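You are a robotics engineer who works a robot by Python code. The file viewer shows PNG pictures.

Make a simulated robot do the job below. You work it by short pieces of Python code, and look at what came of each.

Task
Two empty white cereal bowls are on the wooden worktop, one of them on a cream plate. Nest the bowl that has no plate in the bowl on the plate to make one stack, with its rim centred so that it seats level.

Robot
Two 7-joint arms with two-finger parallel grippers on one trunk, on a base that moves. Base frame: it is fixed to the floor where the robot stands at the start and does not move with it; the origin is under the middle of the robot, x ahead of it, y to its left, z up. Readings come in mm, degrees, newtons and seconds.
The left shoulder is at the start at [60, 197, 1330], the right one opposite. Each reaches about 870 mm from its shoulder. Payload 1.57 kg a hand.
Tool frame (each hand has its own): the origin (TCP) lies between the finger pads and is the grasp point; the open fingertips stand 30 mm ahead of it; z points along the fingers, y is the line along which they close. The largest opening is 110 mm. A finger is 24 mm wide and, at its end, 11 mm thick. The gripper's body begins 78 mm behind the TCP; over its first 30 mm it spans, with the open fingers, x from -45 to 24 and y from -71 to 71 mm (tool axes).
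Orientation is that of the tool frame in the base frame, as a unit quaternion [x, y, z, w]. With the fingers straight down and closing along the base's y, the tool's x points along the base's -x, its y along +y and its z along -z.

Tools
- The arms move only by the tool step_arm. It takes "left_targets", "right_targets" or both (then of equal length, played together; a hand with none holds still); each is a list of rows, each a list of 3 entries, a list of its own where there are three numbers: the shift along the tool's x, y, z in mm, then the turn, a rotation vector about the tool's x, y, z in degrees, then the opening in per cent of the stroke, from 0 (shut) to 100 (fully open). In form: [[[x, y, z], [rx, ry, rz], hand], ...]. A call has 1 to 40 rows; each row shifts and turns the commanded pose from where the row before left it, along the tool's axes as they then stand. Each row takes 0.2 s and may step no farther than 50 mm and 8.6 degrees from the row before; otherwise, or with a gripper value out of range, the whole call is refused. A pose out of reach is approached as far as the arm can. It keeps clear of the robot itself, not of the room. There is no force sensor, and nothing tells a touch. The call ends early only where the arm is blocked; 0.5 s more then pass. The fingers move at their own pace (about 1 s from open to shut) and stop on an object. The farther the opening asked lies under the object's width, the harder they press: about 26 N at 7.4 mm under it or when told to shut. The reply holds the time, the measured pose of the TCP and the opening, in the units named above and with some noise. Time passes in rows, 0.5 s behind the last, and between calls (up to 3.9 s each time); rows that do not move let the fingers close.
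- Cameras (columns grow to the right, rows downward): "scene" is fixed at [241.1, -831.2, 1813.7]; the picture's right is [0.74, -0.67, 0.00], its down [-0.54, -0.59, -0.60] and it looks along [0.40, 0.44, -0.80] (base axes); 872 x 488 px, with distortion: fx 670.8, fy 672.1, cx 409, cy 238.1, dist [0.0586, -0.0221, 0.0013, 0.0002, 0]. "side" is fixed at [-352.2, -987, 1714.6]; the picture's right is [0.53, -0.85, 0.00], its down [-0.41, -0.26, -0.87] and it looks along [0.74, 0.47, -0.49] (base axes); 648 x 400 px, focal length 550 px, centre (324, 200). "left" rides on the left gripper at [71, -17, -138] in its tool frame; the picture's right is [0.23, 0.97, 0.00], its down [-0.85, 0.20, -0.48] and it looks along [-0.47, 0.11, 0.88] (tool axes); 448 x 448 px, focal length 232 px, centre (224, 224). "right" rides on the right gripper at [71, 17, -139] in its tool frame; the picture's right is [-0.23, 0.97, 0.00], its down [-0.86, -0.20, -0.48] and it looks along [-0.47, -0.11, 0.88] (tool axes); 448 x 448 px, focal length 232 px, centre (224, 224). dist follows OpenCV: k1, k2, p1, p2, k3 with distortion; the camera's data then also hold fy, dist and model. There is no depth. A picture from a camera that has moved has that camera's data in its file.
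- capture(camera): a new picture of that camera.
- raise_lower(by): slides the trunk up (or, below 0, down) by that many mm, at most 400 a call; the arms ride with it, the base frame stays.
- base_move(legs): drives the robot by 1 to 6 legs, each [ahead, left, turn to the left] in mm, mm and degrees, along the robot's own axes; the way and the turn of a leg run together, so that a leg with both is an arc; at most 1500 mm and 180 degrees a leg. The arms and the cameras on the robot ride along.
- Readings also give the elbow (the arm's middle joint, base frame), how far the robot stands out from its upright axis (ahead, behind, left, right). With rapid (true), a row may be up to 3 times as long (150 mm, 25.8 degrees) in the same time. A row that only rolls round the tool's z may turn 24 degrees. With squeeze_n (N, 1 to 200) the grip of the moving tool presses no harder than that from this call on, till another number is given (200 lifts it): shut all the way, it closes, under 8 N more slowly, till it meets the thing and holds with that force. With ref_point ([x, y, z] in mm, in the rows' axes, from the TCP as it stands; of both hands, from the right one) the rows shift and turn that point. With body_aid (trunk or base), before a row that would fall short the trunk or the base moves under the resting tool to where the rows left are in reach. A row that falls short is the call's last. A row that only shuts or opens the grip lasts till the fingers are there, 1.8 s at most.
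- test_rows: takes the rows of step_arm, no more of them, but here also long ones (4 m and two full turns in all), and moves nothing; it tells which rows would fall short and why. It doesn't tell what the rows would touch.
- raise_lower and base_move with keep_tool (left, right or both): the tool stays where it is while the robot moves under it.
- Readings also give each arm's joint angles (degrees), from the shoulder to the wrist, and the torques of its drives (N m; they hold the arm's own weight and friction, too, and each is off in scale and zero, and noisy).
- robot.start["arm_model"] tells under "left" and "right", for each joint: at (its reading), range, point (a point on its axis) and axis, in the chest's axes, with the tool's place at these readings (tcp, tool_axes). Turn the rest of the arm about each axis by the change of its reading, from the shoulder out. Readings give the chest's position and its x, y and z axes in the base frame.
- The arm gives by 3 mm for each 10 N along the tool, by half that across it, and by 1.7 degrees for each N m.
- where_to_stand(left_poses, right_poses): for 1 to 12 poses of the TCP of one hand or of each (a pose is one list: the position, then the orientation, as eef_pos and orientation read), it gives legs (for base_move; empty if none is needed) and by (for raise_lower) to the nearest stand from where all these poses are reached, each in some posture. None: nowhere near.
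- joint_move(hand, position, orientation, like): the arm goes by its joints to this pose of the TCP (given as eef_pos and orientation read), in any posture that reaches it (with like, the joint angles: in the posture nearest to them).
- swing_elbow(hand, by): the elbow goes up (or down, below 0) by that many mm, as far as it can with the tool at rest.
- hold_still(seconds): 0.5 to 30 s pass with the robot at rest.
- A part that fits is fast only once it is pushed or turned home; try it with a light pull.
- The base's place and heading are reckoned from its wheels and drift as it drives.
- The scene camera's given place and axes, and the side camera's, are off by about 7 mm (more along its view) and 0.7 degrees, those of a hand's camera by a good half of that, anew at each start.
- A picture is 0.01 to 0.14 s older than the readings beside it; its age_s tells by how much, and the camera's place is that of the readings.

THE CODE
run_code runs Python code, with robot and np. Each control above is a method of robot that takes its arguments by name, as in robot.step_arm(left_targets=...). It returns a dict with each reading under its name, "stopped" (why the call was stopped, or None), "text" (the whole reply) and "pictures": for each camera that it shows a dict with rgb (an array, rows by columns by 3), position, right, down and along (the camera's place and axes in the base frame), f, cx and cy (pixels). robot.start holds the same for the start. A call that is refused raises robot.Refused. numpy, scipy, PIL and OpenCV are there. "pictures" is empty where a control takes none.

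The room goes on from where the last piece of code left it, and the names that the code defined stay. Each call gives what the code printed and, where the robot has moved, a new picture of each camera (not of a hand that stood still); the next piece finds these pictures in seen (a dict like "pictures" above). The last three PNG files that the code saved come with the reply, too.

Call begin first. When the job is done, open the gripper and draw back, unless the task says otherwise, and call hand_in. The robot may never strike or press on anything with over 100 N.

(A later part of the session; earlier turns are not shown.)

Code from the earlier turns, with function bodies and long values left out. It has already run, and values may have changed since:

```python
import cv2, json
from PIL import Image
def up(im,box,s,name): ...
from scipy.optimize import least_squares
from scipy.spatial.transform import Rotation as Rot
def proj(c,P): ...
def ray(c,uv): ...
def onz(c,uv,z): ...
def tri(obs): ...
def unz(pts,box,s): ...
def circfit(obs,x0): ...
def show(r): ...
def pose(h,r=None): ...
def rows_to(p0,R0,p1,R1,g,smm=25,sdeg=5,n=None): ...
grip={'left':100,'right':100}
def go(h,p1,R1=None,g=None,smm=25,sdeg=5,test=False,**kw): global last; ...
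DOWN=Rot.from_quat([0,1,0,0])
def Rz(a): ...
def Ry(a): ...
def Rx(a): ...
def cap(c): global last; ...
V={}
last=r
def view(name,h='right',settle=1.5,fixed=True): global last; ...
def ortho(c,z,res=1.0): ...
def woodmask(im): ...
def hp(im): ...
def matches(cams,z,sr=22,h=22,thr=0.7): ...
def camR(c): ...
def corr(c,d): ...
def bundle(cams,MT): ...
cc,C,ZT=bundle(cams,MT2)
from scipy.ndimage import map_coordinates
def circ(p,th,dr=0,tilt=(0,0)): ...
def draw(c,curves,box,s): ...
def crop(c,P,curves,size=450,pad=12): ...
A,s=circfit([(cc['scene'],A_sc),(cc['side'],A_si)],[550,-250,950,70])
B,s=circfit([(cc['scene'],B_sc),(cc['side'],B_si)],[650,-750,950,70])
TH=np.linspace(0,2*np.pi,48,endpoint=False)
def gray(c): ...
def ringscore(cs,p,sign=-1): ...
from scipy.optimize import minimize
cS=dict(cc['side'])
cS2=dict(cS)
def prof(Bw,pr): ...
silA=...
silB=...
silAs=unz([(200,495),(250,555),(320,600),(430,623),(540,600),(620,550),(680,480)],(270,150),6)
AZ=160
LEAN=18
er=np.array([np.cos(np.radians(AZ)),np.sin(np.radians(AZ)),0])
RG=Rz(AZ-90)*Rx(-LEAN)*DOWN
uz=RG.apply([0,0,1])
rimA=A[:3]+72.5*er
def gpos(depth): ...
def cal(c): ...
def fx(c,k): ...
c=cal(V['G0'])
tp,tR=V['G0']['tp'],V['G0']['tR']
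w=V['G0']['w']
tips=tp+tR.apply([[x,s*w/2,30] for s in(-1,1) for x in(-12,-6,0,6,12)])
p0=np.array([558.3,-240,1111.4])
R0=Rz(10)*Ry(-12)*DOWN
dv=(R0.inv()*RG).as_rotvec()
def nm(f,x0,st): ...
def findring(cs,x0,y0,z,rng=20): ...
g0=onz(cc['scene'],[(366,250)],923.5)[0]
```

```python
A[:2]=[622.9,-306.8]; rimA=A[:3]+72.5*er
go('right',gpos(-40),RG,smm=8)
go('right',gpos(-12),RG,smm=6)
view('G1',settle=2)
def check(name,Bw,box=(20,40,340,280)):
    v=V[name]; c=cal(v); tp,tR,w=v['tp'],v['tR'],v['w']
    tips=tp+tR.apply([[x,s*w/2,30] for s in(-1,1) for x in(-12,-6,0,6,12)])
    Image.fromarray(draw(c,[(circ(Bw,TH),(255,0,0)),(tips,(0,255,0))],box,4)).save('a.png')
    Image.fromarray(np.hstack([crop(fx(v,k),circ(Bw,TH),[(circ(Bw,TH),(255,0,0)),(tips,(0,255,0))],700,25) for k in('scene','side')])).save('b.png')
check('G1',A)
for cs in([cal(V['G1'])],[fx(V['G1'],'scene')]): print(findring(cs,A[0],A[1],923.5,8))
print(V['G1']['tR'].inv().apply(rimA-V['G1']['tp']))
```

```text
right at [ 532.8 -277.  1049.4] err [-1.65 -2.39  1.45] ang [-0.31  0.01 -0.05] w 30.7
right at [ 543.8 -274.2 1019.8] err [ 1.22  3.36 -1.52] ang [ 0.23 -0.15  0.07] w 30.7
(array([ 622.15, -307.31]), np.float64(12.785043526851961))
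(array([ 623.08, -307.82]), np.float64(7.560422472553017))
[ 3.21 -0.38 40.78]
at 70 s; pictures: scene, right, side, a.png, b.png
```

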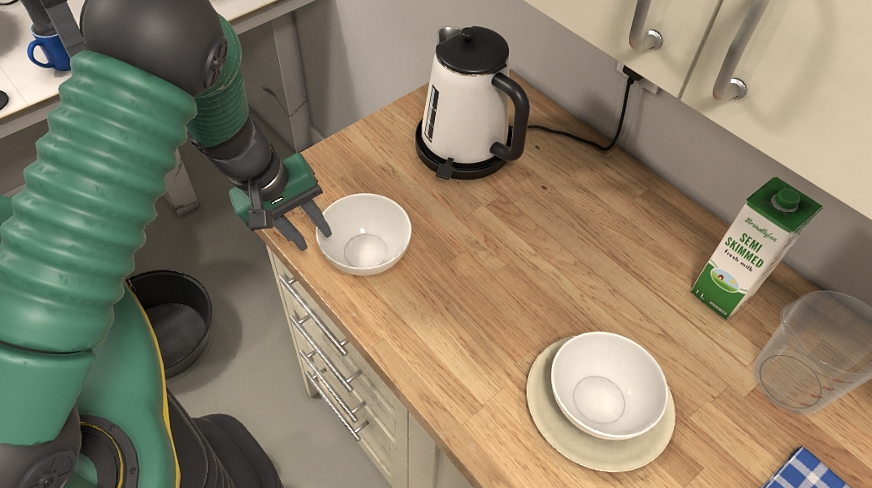

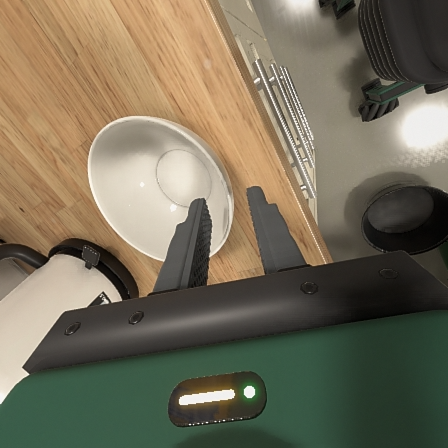

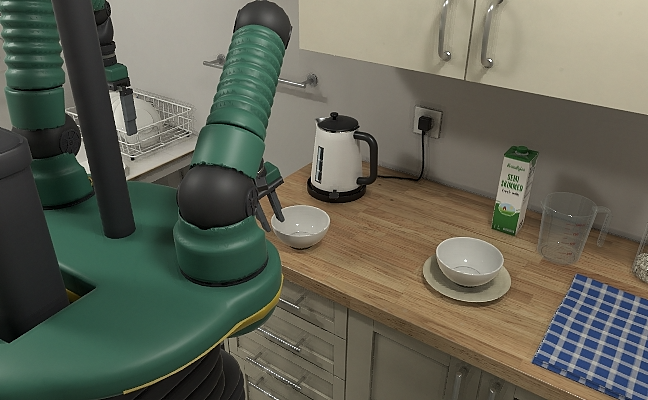

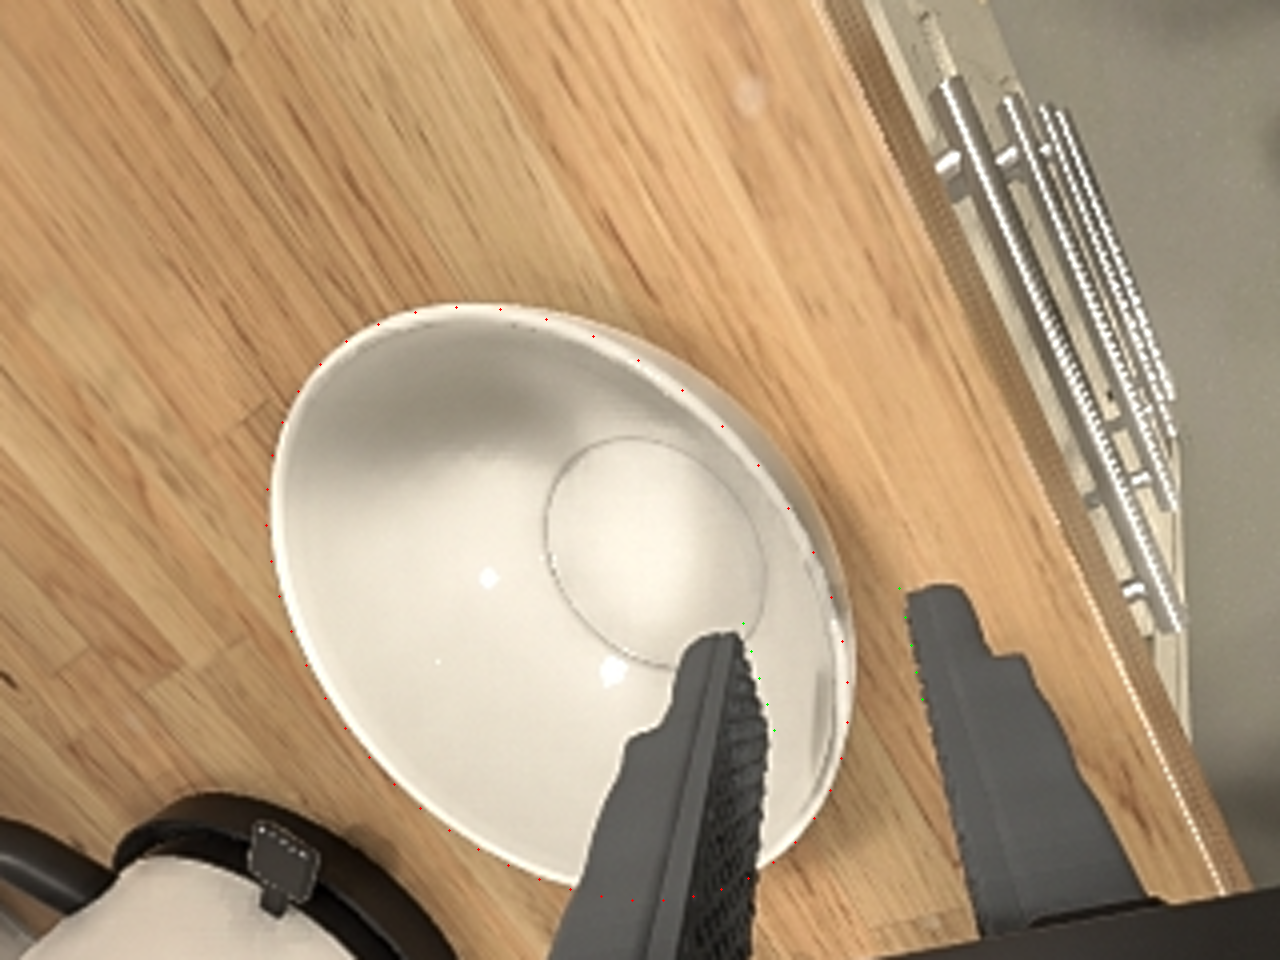

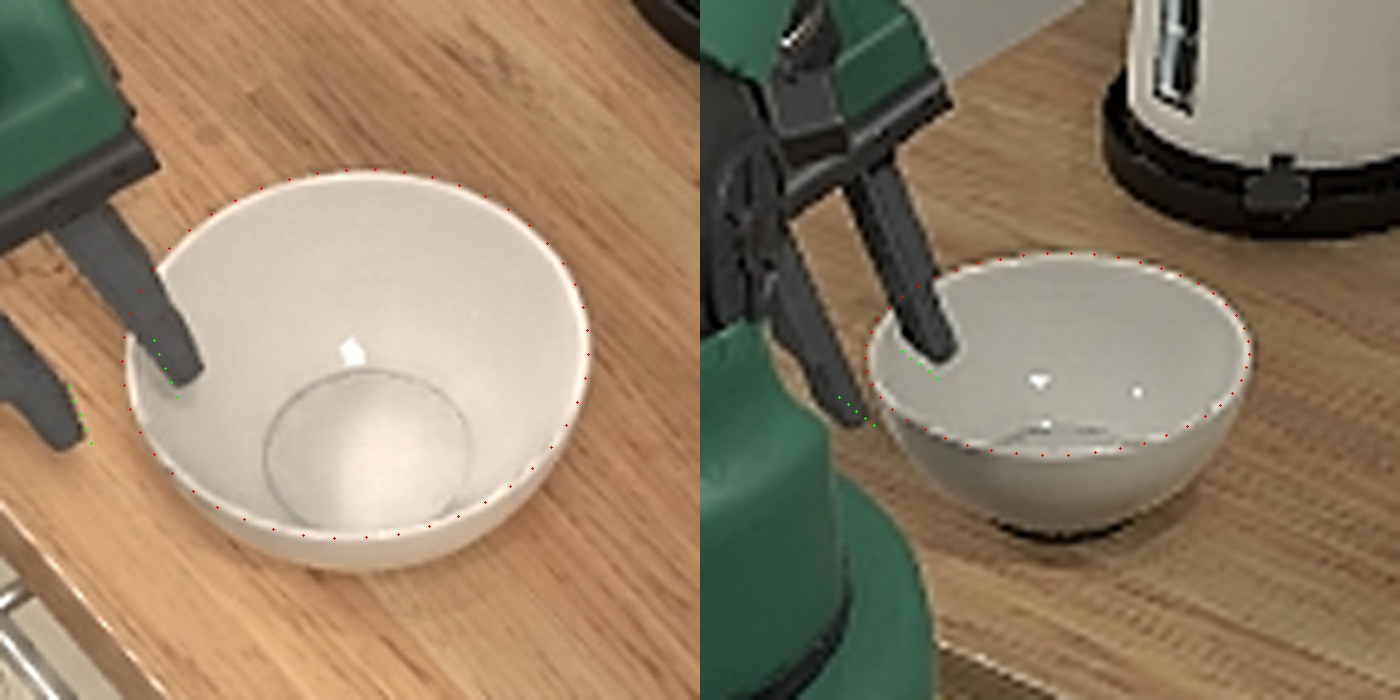

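```python
def avgpose(h='right',n=4):
    global last
    ps=[];qs=[]
    for i in range(n):
        last=robot.hold_still(seconds=0.5); p,R=pose(h); ps.append(p); qs.append(R.as_quat())
    return np.mean(ps,0),Rot.from_quat(qs).mean()
def go2(p1,R1=None,g=None,smm=6,sdeg=2,h='right',n=3,**kw):
    global last
    p0,R0=avgpose(h,n); R1=R0 if R1 is None else R1
    g=grip[h] if g is None else g; grip[h]=g
    rows=rows_to(p0,R0,p1,R1,g,smm,sdeg)
    for i in range(0,len(rows),40):
        r=robot.step_arm(**{h+'_targets':rows[i:i+40]},**kw); last=r
        if r['stopped']: print('STOPPED',r['stopped']); break
    p,R=avgpose(h,n); print(h,'at',p,'err',p-np.array(p1),'ang',np.degrees((R1.inv()*R).as_rotvec()),'w',last[h+'_gripper_width'])
    return p,R
A[:2]=[622.6,-307.2]; rimA=A[:3]+72.5*er
go2(gpos(20.5),RG,g=22,smm=4)
view('G2',settle=0.5); check('G2',A)
for cs in([cal(V['G2'])],[fx(V['G2'],'scene')]): print(findring(cs,A[0],A[1],923.5,8))
print(V['G2']['tR'].inv().apply(rimA-V['G2']['tp'])); show(last)
```

```text
right at [ 552.07 -281.7   991.37] err [ 0.35 -0.3   0.95] ang [0.2  0.1  0.03] w 24.7
(array([ 623.12, -305.82]), np.float64(11.124005278050651))
(array([ 623.22, -307.38]), np.float64(7.778624719093382))
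[-0.2   0.69 10.32]
stopped None
time_s 75.5
left_eef_pos [417.5, 82.6, 1239.8]
left_orientation [0.002, 1.0, 0.0, 0.0]
left_gripper_width 110.2
right_eef_pos [552.0, -281.7, 991.4]
right_orientation [-0.566, 0.809, -0.13, 0.09]
right_gripper_width 24.7
right_joint angles [-19.4, 54.0, 20.5, 105.6, -74.6, 31.5, 28.7]
right_joint torques [0.08, -21.04, 1.74, -6.09, -0.25, 0.26, 0.0]
right_elbow [393.9, -402.0, 1485.9]
chest position [83.1, -303.3, 1328.6]
at 76 s; pictures: scene, right, side, a.png, b.png
```

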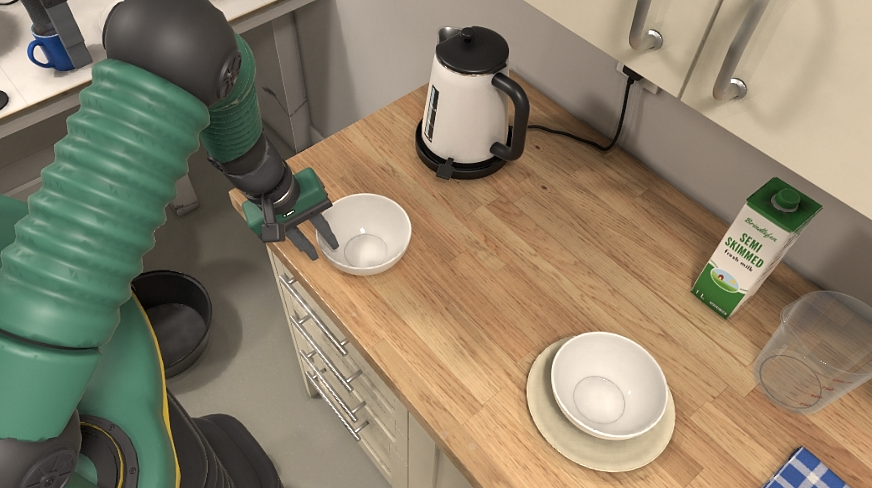

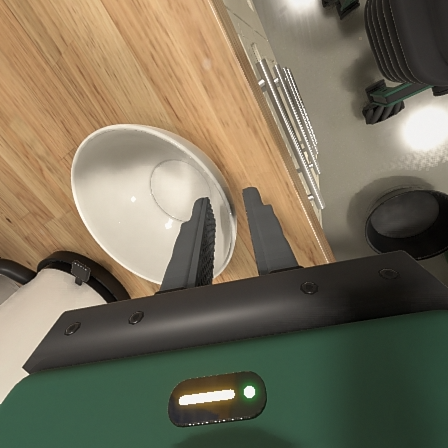

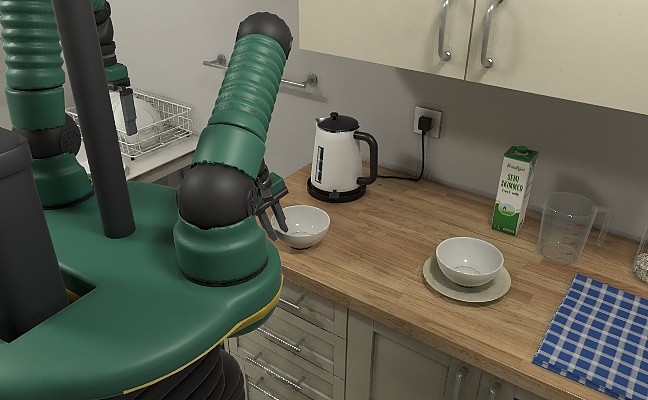

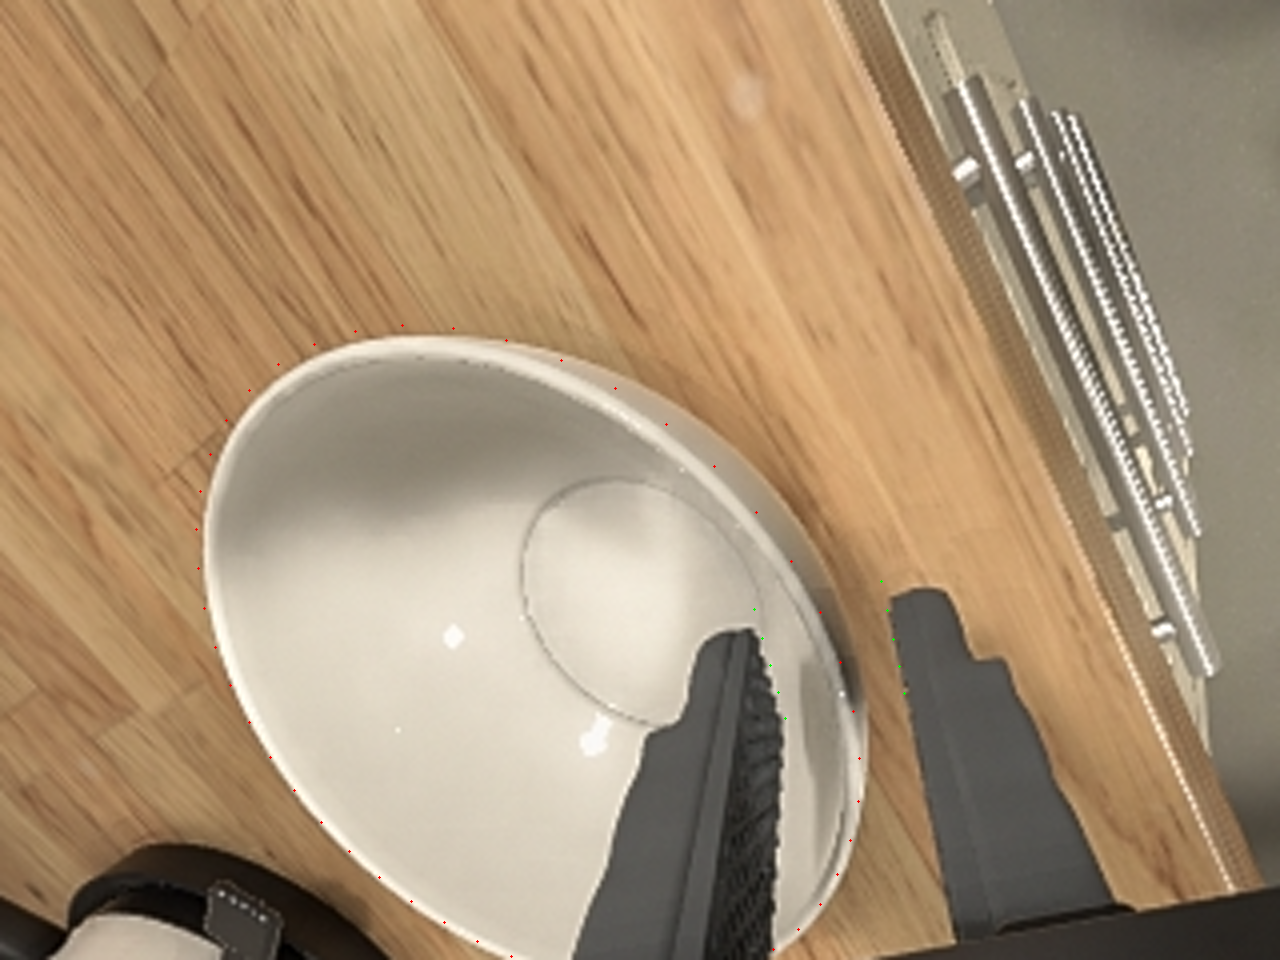

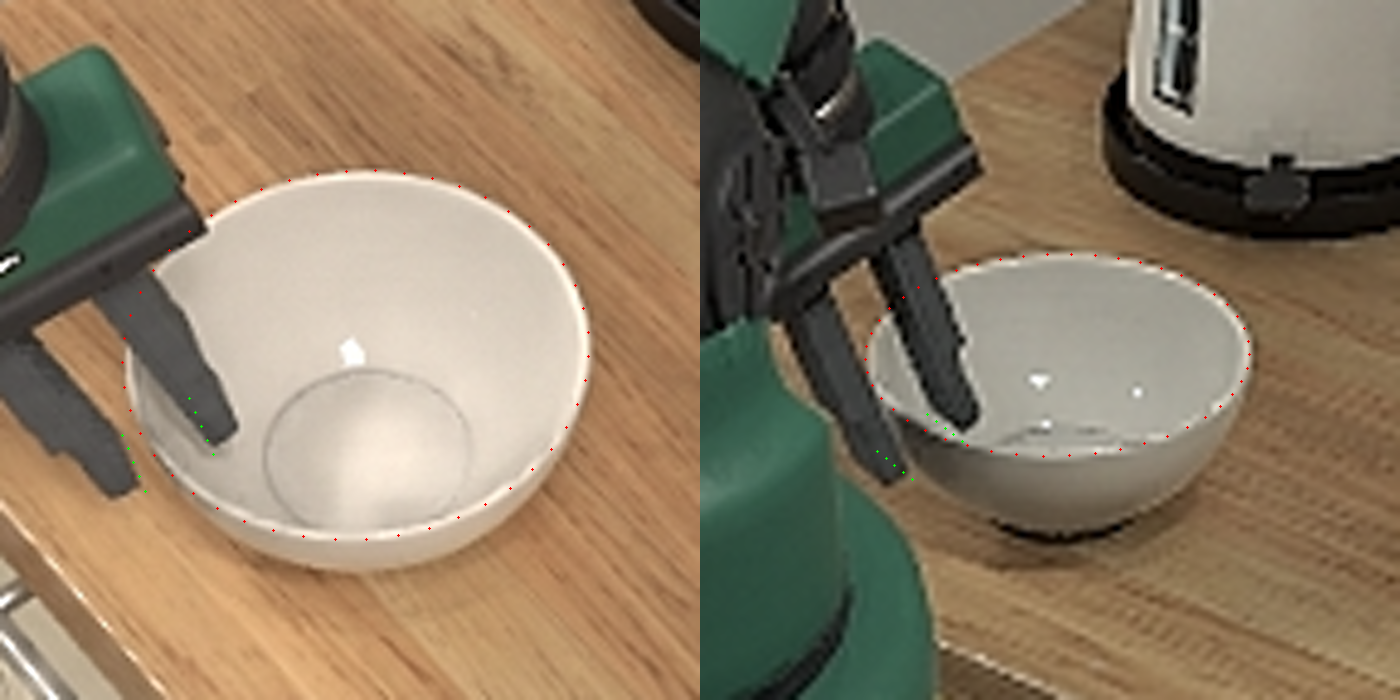

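```python
Z=[0,0,0]
last=robot.step_arm(right_targets=[[Z,Z,g] for g in(17,12,8,4,0,0)]); grip['right']=0
print(last['stopped'],last['right_gripper_width'])
view('G3',settle=1); check('G3',A); show(last)
```

```text
None 4.8
stopped None
time_s 79.5
left_eef_pos [417.6, 82.7, 1239.7]
left_orientation [0.002, 1.0, 0.0, 0.0]
left_gripper_width 110.2
right_eef_pos [552.0, -283.1, 990.2]
right_orientation [-0.567, 0.809, -0.127, 0.088]
right_gripper_width 4.8
right_joint angles [-19.1, 54.0, 20.5, 105.7, -74.4, 31.3, 28.2]
right_joint torques [0.17, -22.09, 1.52, -6.61, -0.4, 0.44, 0.04]
right_elbow [390.3, -399.6, 1484.3]
chest position [83.3, -303.2, 1328.6]
at 79 s; pictures: scene, right, side, a.png, b.png
```

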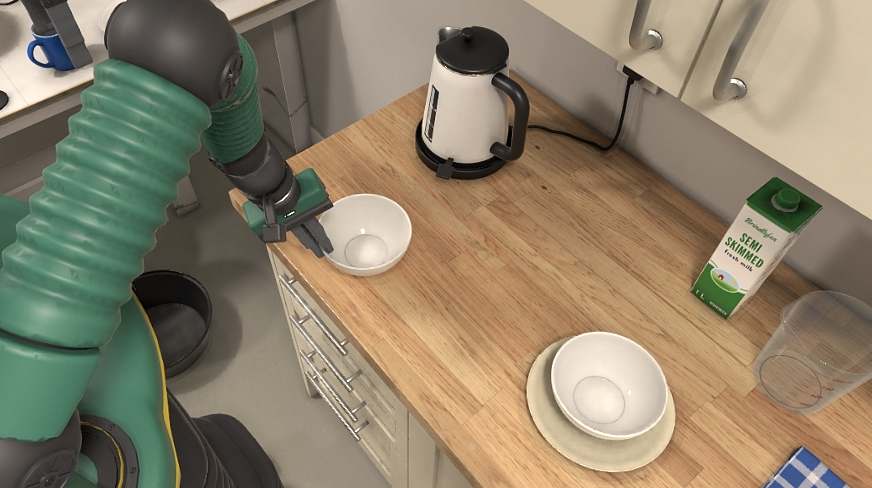

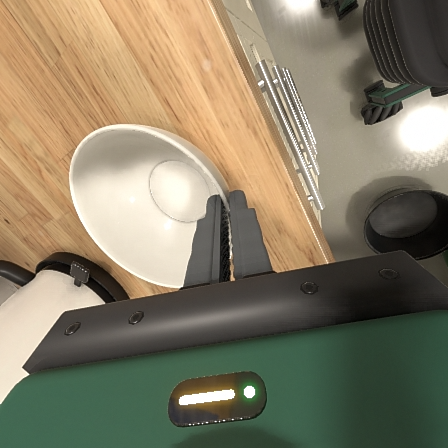

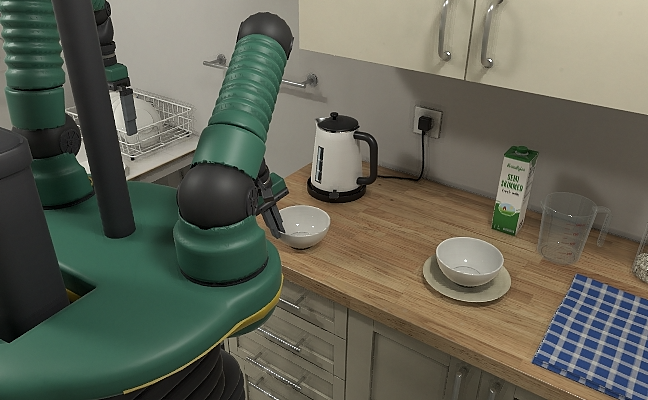

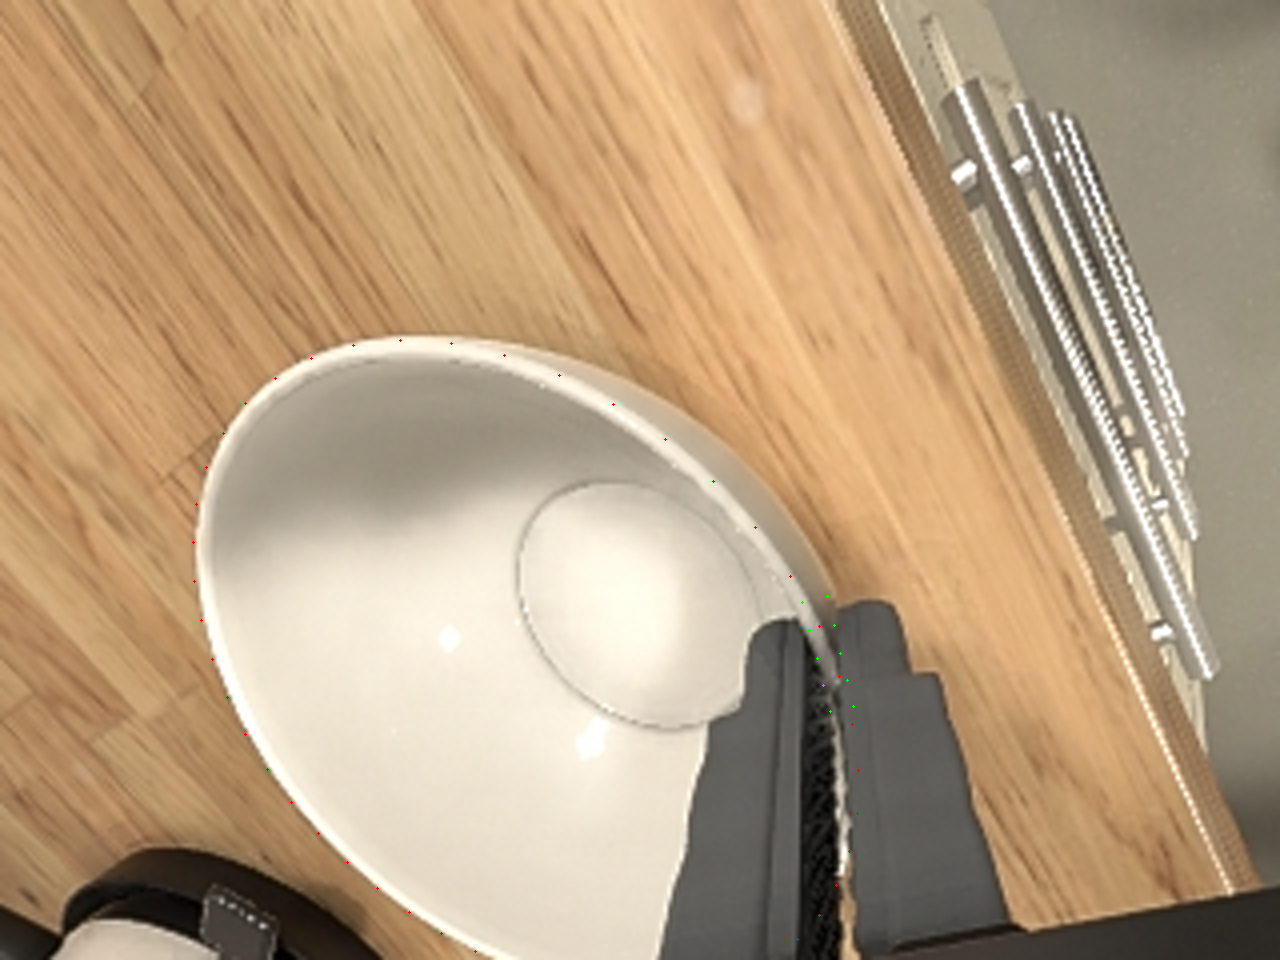

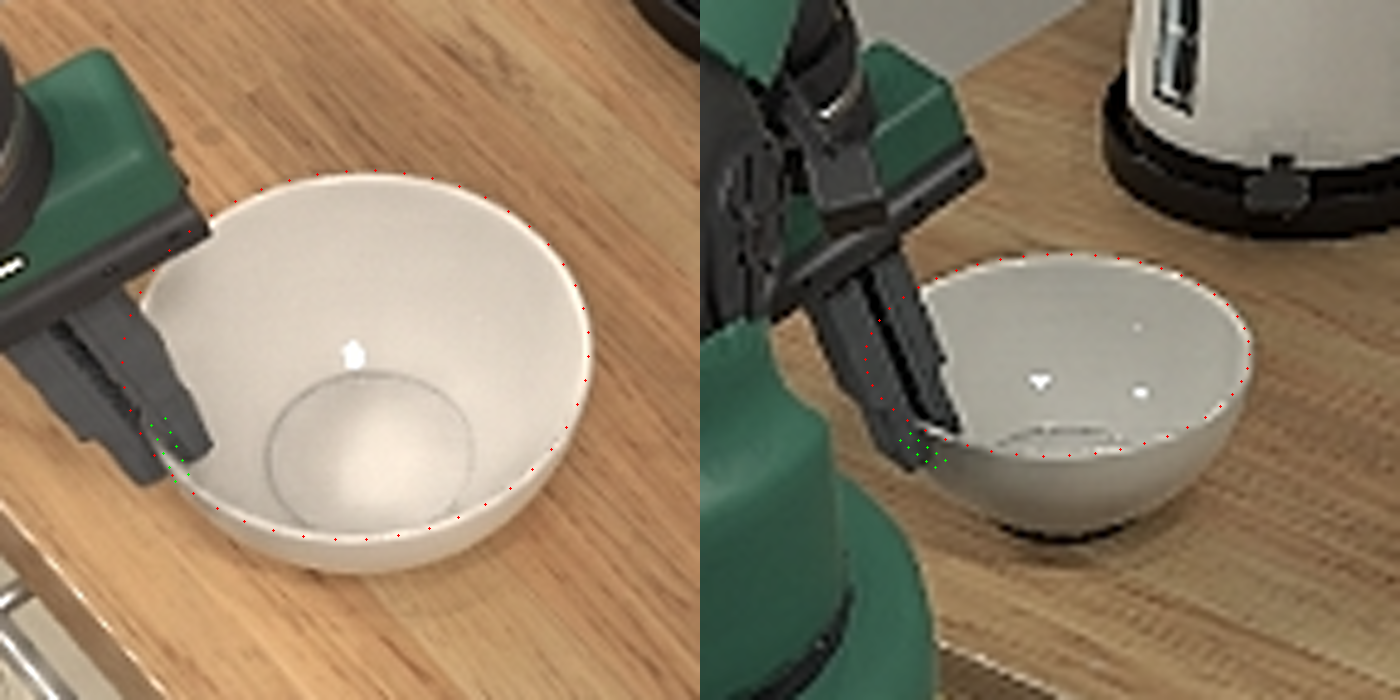

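```python
def bowlpts(p,th,r,dz=0):
    q=np.stack([r*np.cos(th),r*np.sin(th),dz+0*th],1)
    return Rot.from_rotvec(np.radians([p[3],p[4],0])).apply(q)+p[:3]
def bowlfit(cs,p0,it=(5,3,2,1.5),use_ring=True,verbose=True):
    p=np.array(p0,float); th=np.linspace(0,2*np.pi,120,endpoint=False)
    gs=[cv2.GaussianBlur(c['rgb'][...,2].astype(float),(0,0),0.5) for c in cs]
    for sr in it:
        obs=[]
        for c,g in zip(cs,gs):
            for (r,dz,sg,thr) in ([(73.0,0,1,4),(34.4,-57.9,-1,4)] if use_ring else [(73.0,0,1,4)]):
                u=proj(c,bowlpts(p,th,r,dz)); t=proj(c,bowlpts(p,th+.01,r,dz))-u; t/=np.linalg.norm(t,axis=1,keepdims=True); n=np.stack([t[:,1],-t[:,0]],1)
                ss=np.arange(-sr,sr+.01,.1); sc=c['f']/np.linalg.norm(p[:3]-c['position']); w=max(1.5,3.0*sc if sg>0 else 1.5*sc)
                def S(o): 
                    q=u[:,None]+n[:,None]*(ss+o)[None,:,None]; return map_coordinates(g,[q[...,1],q[...,0]],order=1)
                m,a,b=S(0),S(-w),S(w)
                resp=np.minimum(sg*(m-a),sg*(m-b))*0.7+0.3*sg*(m-(a+b)/2)*(np.minimum(sg*(m-a),sg*(m-b))>0); resp[m<(120 if sg>0 else 70)]=0
                j=resp.argmax(1); ok=(resp.max(1)>thr)&(j>0)&(j<len(ss)-1)
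                obs.append((c,r,dz,th[ok],(u+n*ss[j][:,None])[ok],n[ok]))
        def res(p): return np.concatenate([((proj(c,bowlpts(p,t,r,dz))-u)*n).sum(1) for c,r,dz,t,u,n in obs if len(t)])
        o=least_squares(res,p,loss='cauchy',f_scale=0.4); p=o.x
    if verbose: print('fit',p,'n',[len(o_[3]) for o_ in obs],'med',np.median(np.abs(o.fun)).round(2))
    return p
def allcams(n): return [cal(V[n]),fx(V[n],'scene'),fx(V[n],'side')]
def showfit(n,p,extra=[],hand=True):
    cv=[(bowlpts(p,TH,75),(255,0,0)),(bowlpts(p,TH,34.4,-57.9),(0,0,255))]+extra
    Image.fromarray(np.hstack([crop(c,np.vstack([bowlpts(p,TH,75),bowlpts(p,TH,50,-80)]),cv,560,12) for c in allcams(n)])).save('a.png')
pB0=bowlfit([cc['B1'],cc['B2'],cc['B3']],[*B[:3],0,0])
pBf=bowlfit(allcams('G3')[1:],[*B[:3],0,0])
pA=bowlfit(allcams('G3')[:1],[*A[:3],0,0]); bowlfit(allcams('G3')[1:],[*A[:3],0,0])
last=robot.step_arm(right_targets=[[RG.inv().apply([0,0,1.5]).tolist(),Z,0]]*10)
view('G4',settle=1); show(last)
p=bowlfit(allcams('G4')[:1],pA+[0,0,12,0,0],it=(9,6,4,3,2,1.5)); bowlfit(allcams('G4')[1:],p)
view('G5',settle=3)
p=bowlfit(allcams('G5')[:1],p); bowlfit(allcams('G5')[1:],p); showfit('G5',p)
```

```text
fit [ 696.6  -723.07  987.05   -0.28   -0.15] n [119, 99, 110, 118, 115, 102] med 0.2
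fit [ 696.8  -723.47  987.25    0.08    0.14] n [120, 118, 119, 65] med 0.2
fit [ 622.2  -308.13  980.92    0.56    0.19] n [92, 99] med 0.2
fit [ 623.16 -308.29  980.22   -0.12    0.12] n [96, 97, 83, 35] med 0.2
stopped None
time_s 82.9
left_eef_pos [419.0, 80.5, 1240.5]
left_orientation [0.002, 1.0, 0.0, 0.0]
left_gripper_width 110.2
right_eef_pos [552.3, -283.9, 1006.5]
right_orientation [-0.566, 0.81, -0.127, 0.086]
right_gripper_width 4.8
right_joint angles [-16.8, 52.1, 23.4, 106.5, -72.9, 33.4, 25.9]
right_joint torques [0.07, -23.11, 2.09, -7.3, -0.59, 0.42, 0.04]
right_elbow [392.5, -412.7, 1496.1]
chest position [83.6, -304.4, 1328.8]
fit [ 622.5  -308.19  995.37    0.6     0.51] n [94, 97] med 0.2
fit [ 623.33 -308.8   995.58    0.01    0.42] n [101, 94, 83, 52] med 0.21
fit [ 622.43 -308.2   995.57    0.66    0.63] n [92, 95] med 0.19
fit [ 623.33 -308.81  995.52    0.04    0.47] n [101, 93, 81, 52] med 0.21
at 86 s; pictures: scene, right, side, a.png
```

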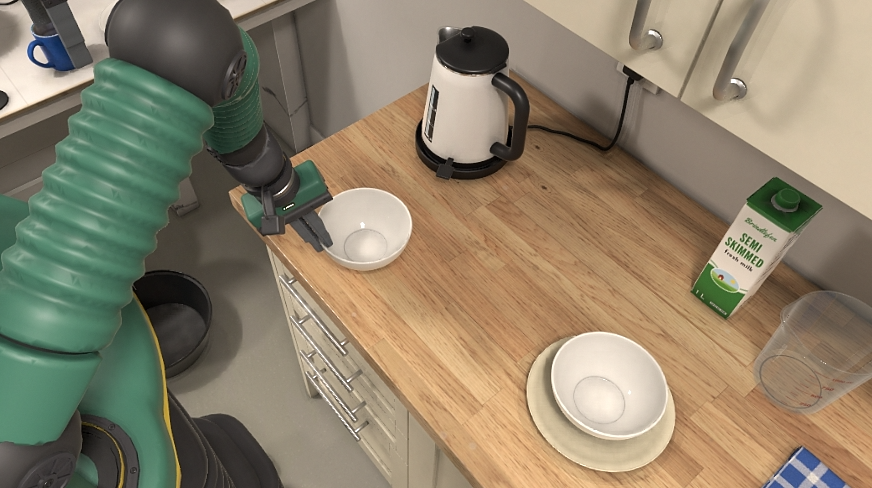

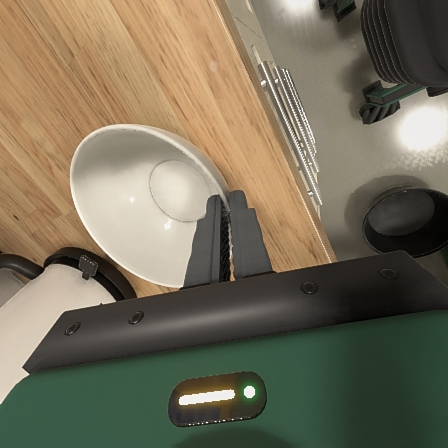

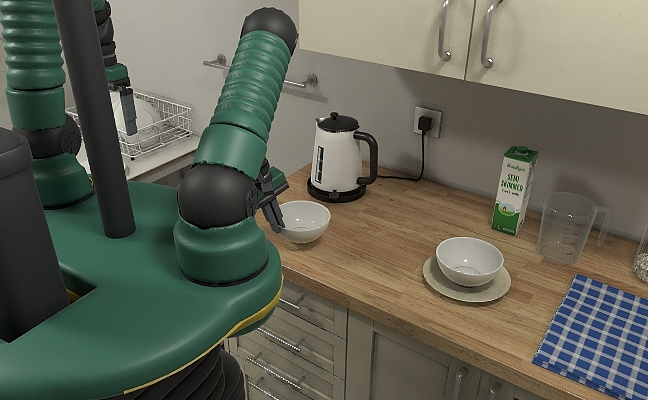

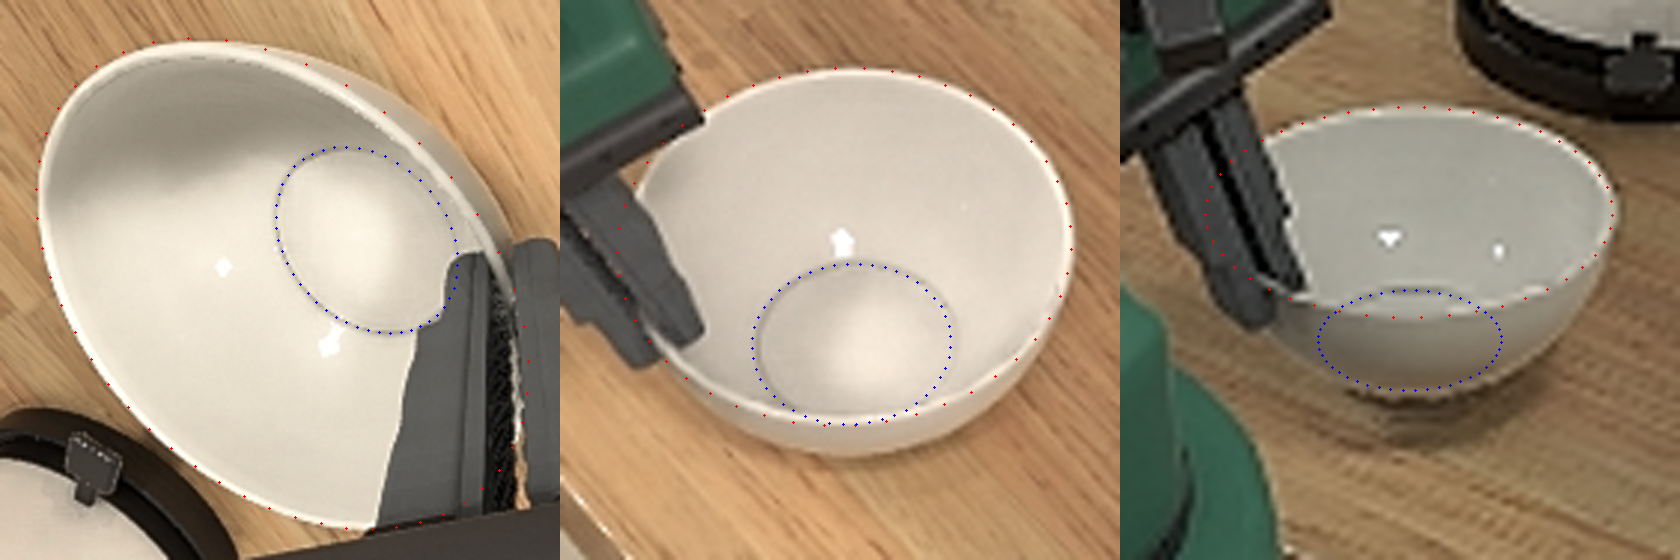

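```python
def glide(d,n,g=0,rot=None):
    # smooth world-frame shift of the right hand, eased at both ends
    global last
    s=(1-np.cos(np.linspace(0,np.pi,n+1)))/2; R=pose('right')[1] if rot is None else rot
    last=robot.step_arm(right_targets=[[R.inv().apply(np.array(d)*k).tolist(),Z,g] for k in np.diff(s)])
    if last['stopped']: print('STOPPED',last['stopped'])
    return last
cur=np.array([623.3,-308.8,995.5,0,0.5])
print(robot.test_rows(right_targets=[[RG.inv().apply([0,0,90]).tolist(),Z,0],[RG.inv().apply([74,-415,0]).tolist(),Z,0],[RG.inv().apply([0,0,-85]).tolist(),Z,0]])['text'])
glide([0,0,90],12,rot=RG); cur[2]+=90
glide([45,-250,0],24,rot=RG); cur[:2]+=[45,-250]
view('T1',settle=2); show(last)
p=bowlfit(allcams('T1')[:1],cur); pf=bowlfit(allcams('T1')[1:],p); showfit('T1',p)
bowlfit(allcams('T1')[1:],pBf)
```

```text
every row is in reach
stopped None
time_s 96.5
left_eef_pos [419.6, 80.4, 1241.0]
left_orientation [0.001, 1.0, 0.0, 0.0]
left_gripper_width 110.2
right_eef_pos [596.3, -533.3, 1097.4]
right_orientation [-0.566, 0.81, -0.126, 0.086]
right_gripper_width 4.8
right_joint angles [24.7, 35.0, 28.7, 117.0, -58.8, 24.9, -20.1]
right_joint torques [0.06, -19.59, 2.15, -8.84, -0.49, -0.12, 0.02]
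right_elbow [332.8, -572.4, 1567.0]
chest position [84.0, -305.2, 1329.5]
fit [ 667.65 -558.57 1086.48    0.49    0.54] n [93, 102] med 0.2
fit [ 667.71 -559.55 1086.87    0.46    0.73] n [90, 113, 80, 30] med 0.2
fit [ 696.8  -723.53  987.26    0.11    0.12] n [120, 120, 119, 69] med 0.2
at 96 s; pictures: scene, right, side, a.png
```

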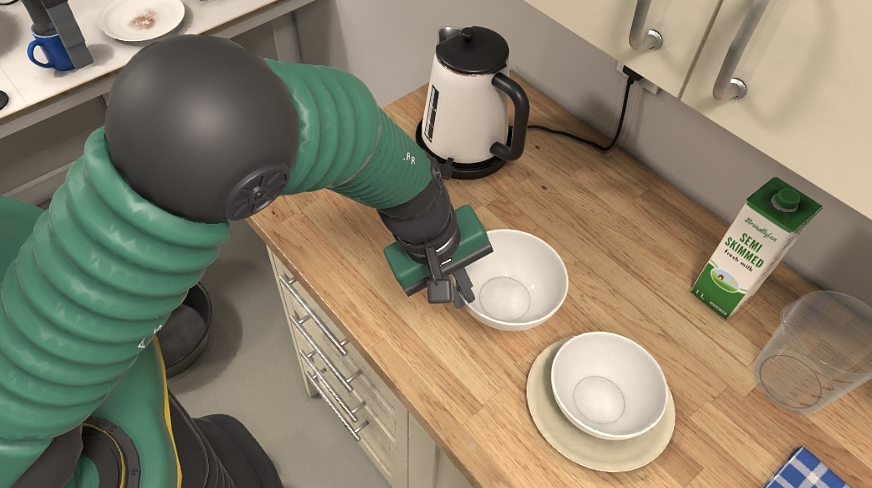

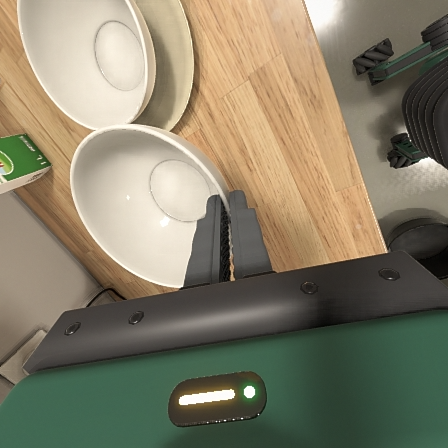

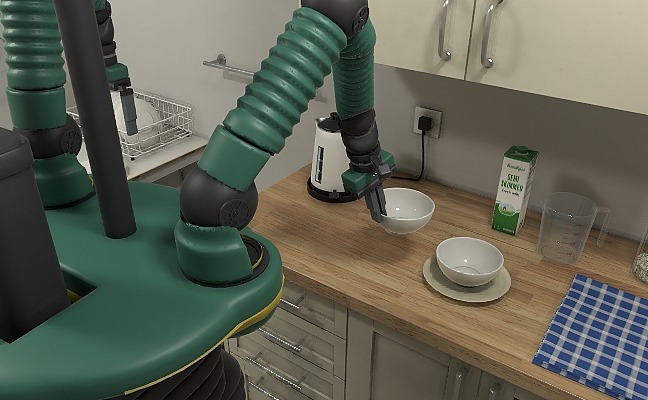

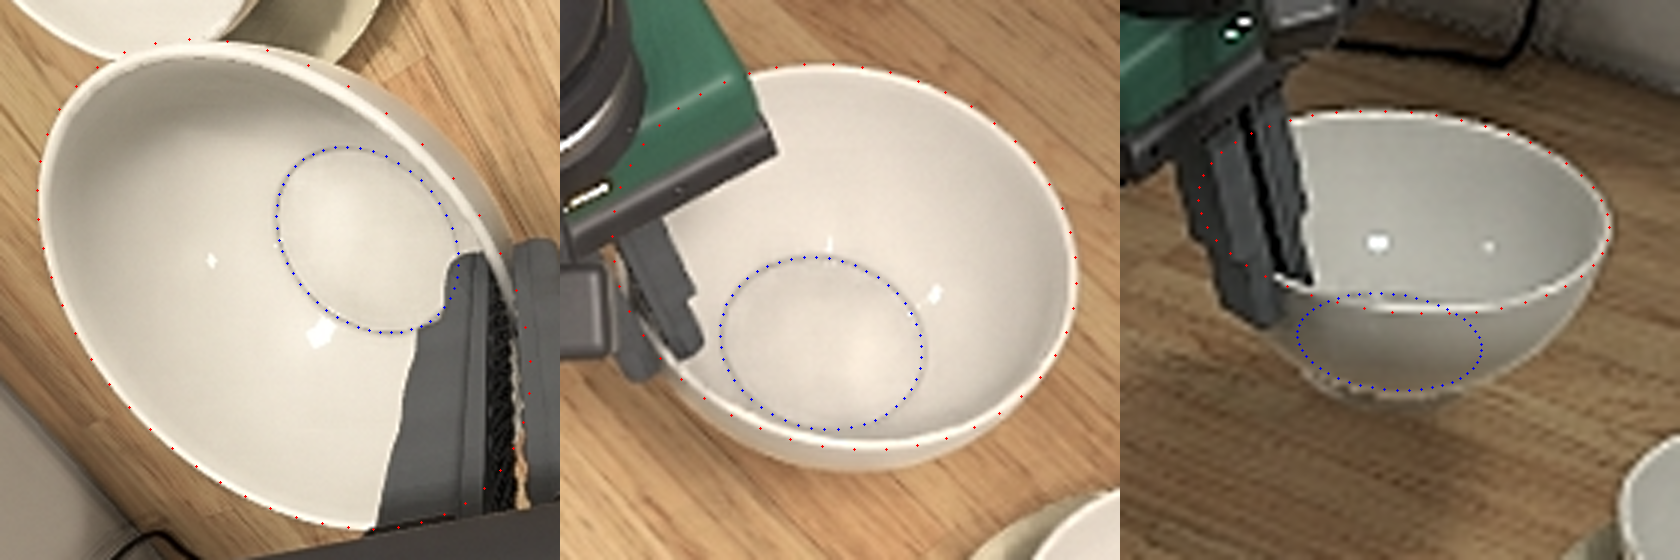

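```python
d=np.r_[pBf[:2]-pf[:2],-8]
glide(d,20,rot=RG); cur=pf.copy(); cur[:3]+=d
view('T2',settle=2); show(last)
p=bowlfit(allcams('T2')[:1],cur); pf=bowlfit(allcams('T2')[1:],p); showfit('T2',pf,[(bowlpts(pBf,TH,75),(0,160,0))])
```

```text
stopped None
time_s 103.2
left_eef_pos [419.7, 76.9, 1241.4]
left_orientation [0.001, 1.0, 0.001, 0.0]
left_gripper_width 110.2
right_eef_pos [626.1, -697.4, 1089.2]
right_orientation [-0.567, 0.809, -0.13, 0.088]
right_gripper_width 4.8
right_joint angles [48.2, 45.8, 34.9, 102.1, -53.3, 28.6, -50.6]
right_joint torques [0.11, -22.57, 3.74, -9.43, -0.4, -0.43, 0.02]
right_elbow [314.1, -669.6, 1525.1]
chest position [83.7, -306.2, 1329.8]
fit [ 696.71 -721.4  1079.96    0.08    0.51] n [91, 104] med 0.11
fit [ 697.06 -723.15 1079.15   -0.02    0.43] n [73, 76, 77, 27] med 0.21
at 103 s; pictures: scene, right, side, a.png
```

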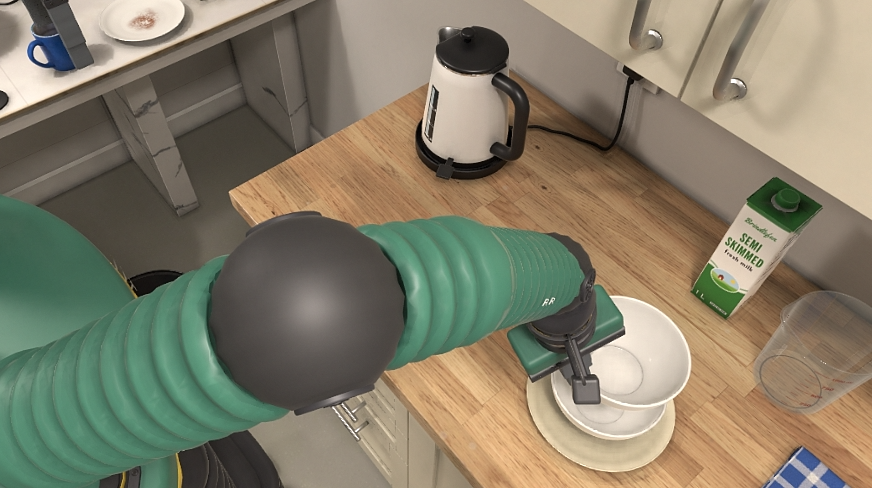

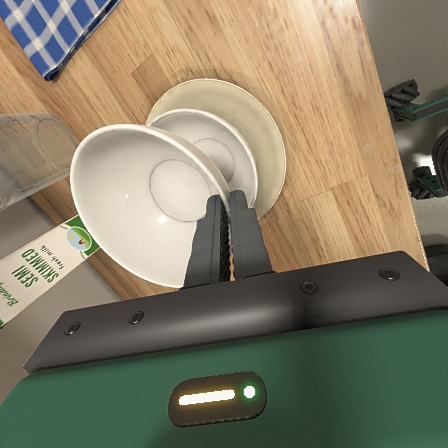

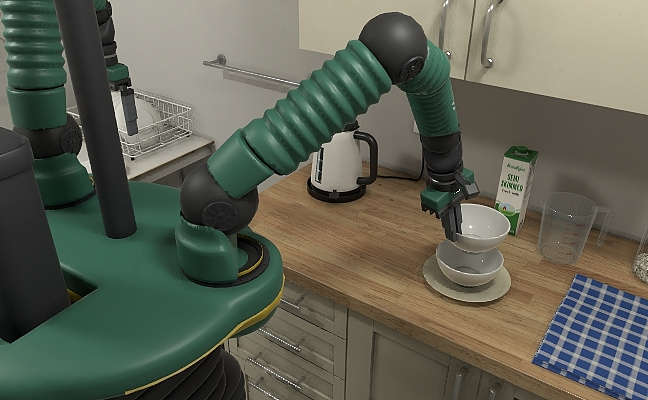

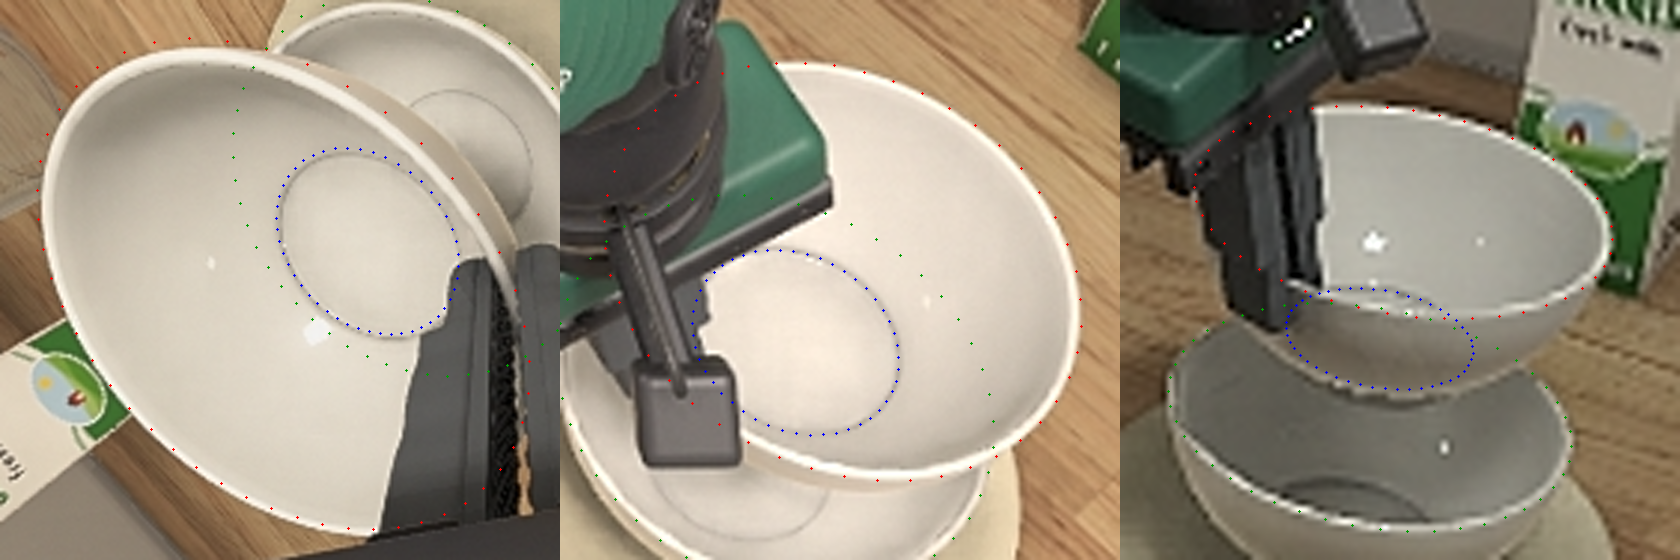

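```python
d=np.r_[pBf[:2]-pf[:2],pBf[2]+28-pf[2]]
glide(d,18,rot=RG); cur=pf.copy(); cur[:3]+=d
view('T3',settle=1.5); show(last)
p=bowlfit(allcams('T3')[:1],cur); pf=bowlfit(allcams('T3')[1:],p,it=(2,1.5,1.5)); showfit('T3',pf,[(bowlpts(pBf,TH,75),(0,160,0))])
```

```text
stopped None
time_s 108.4
left_eef_pos [419.7, 76.9, 1241.4]
left_orientation [0.001, 1.0, 0.001, 0.0]
left_gripper_width 110.2
right_eef_pos [625.3, -697.0, 1026.2]
right_orientation [-0.567, 0.809, -0.13, 0.088]
right_gripper_width 4.8
right_joint angles [41.4, 52.2, 25.6, 100.9, -59.7, 20.6, -43.4]
right_joint torques [0.07, -23.97, 3.03, -8.68, -0.34, -0.36, 0.01]
right_elbow [350.0, -670.1, 1496.0]
chest position [83.8, -306.2, 1329.8]
fit [ 695.68 -720.07 1015.17    0.16    0.36] n [91, 103] med 0.19
fit [ 696.08 -722.51 1015.91    0.14    0.55] n [79, 85, 74, 34] med 0.2
at 108 s; pictures: scene, right, side, a.png
```

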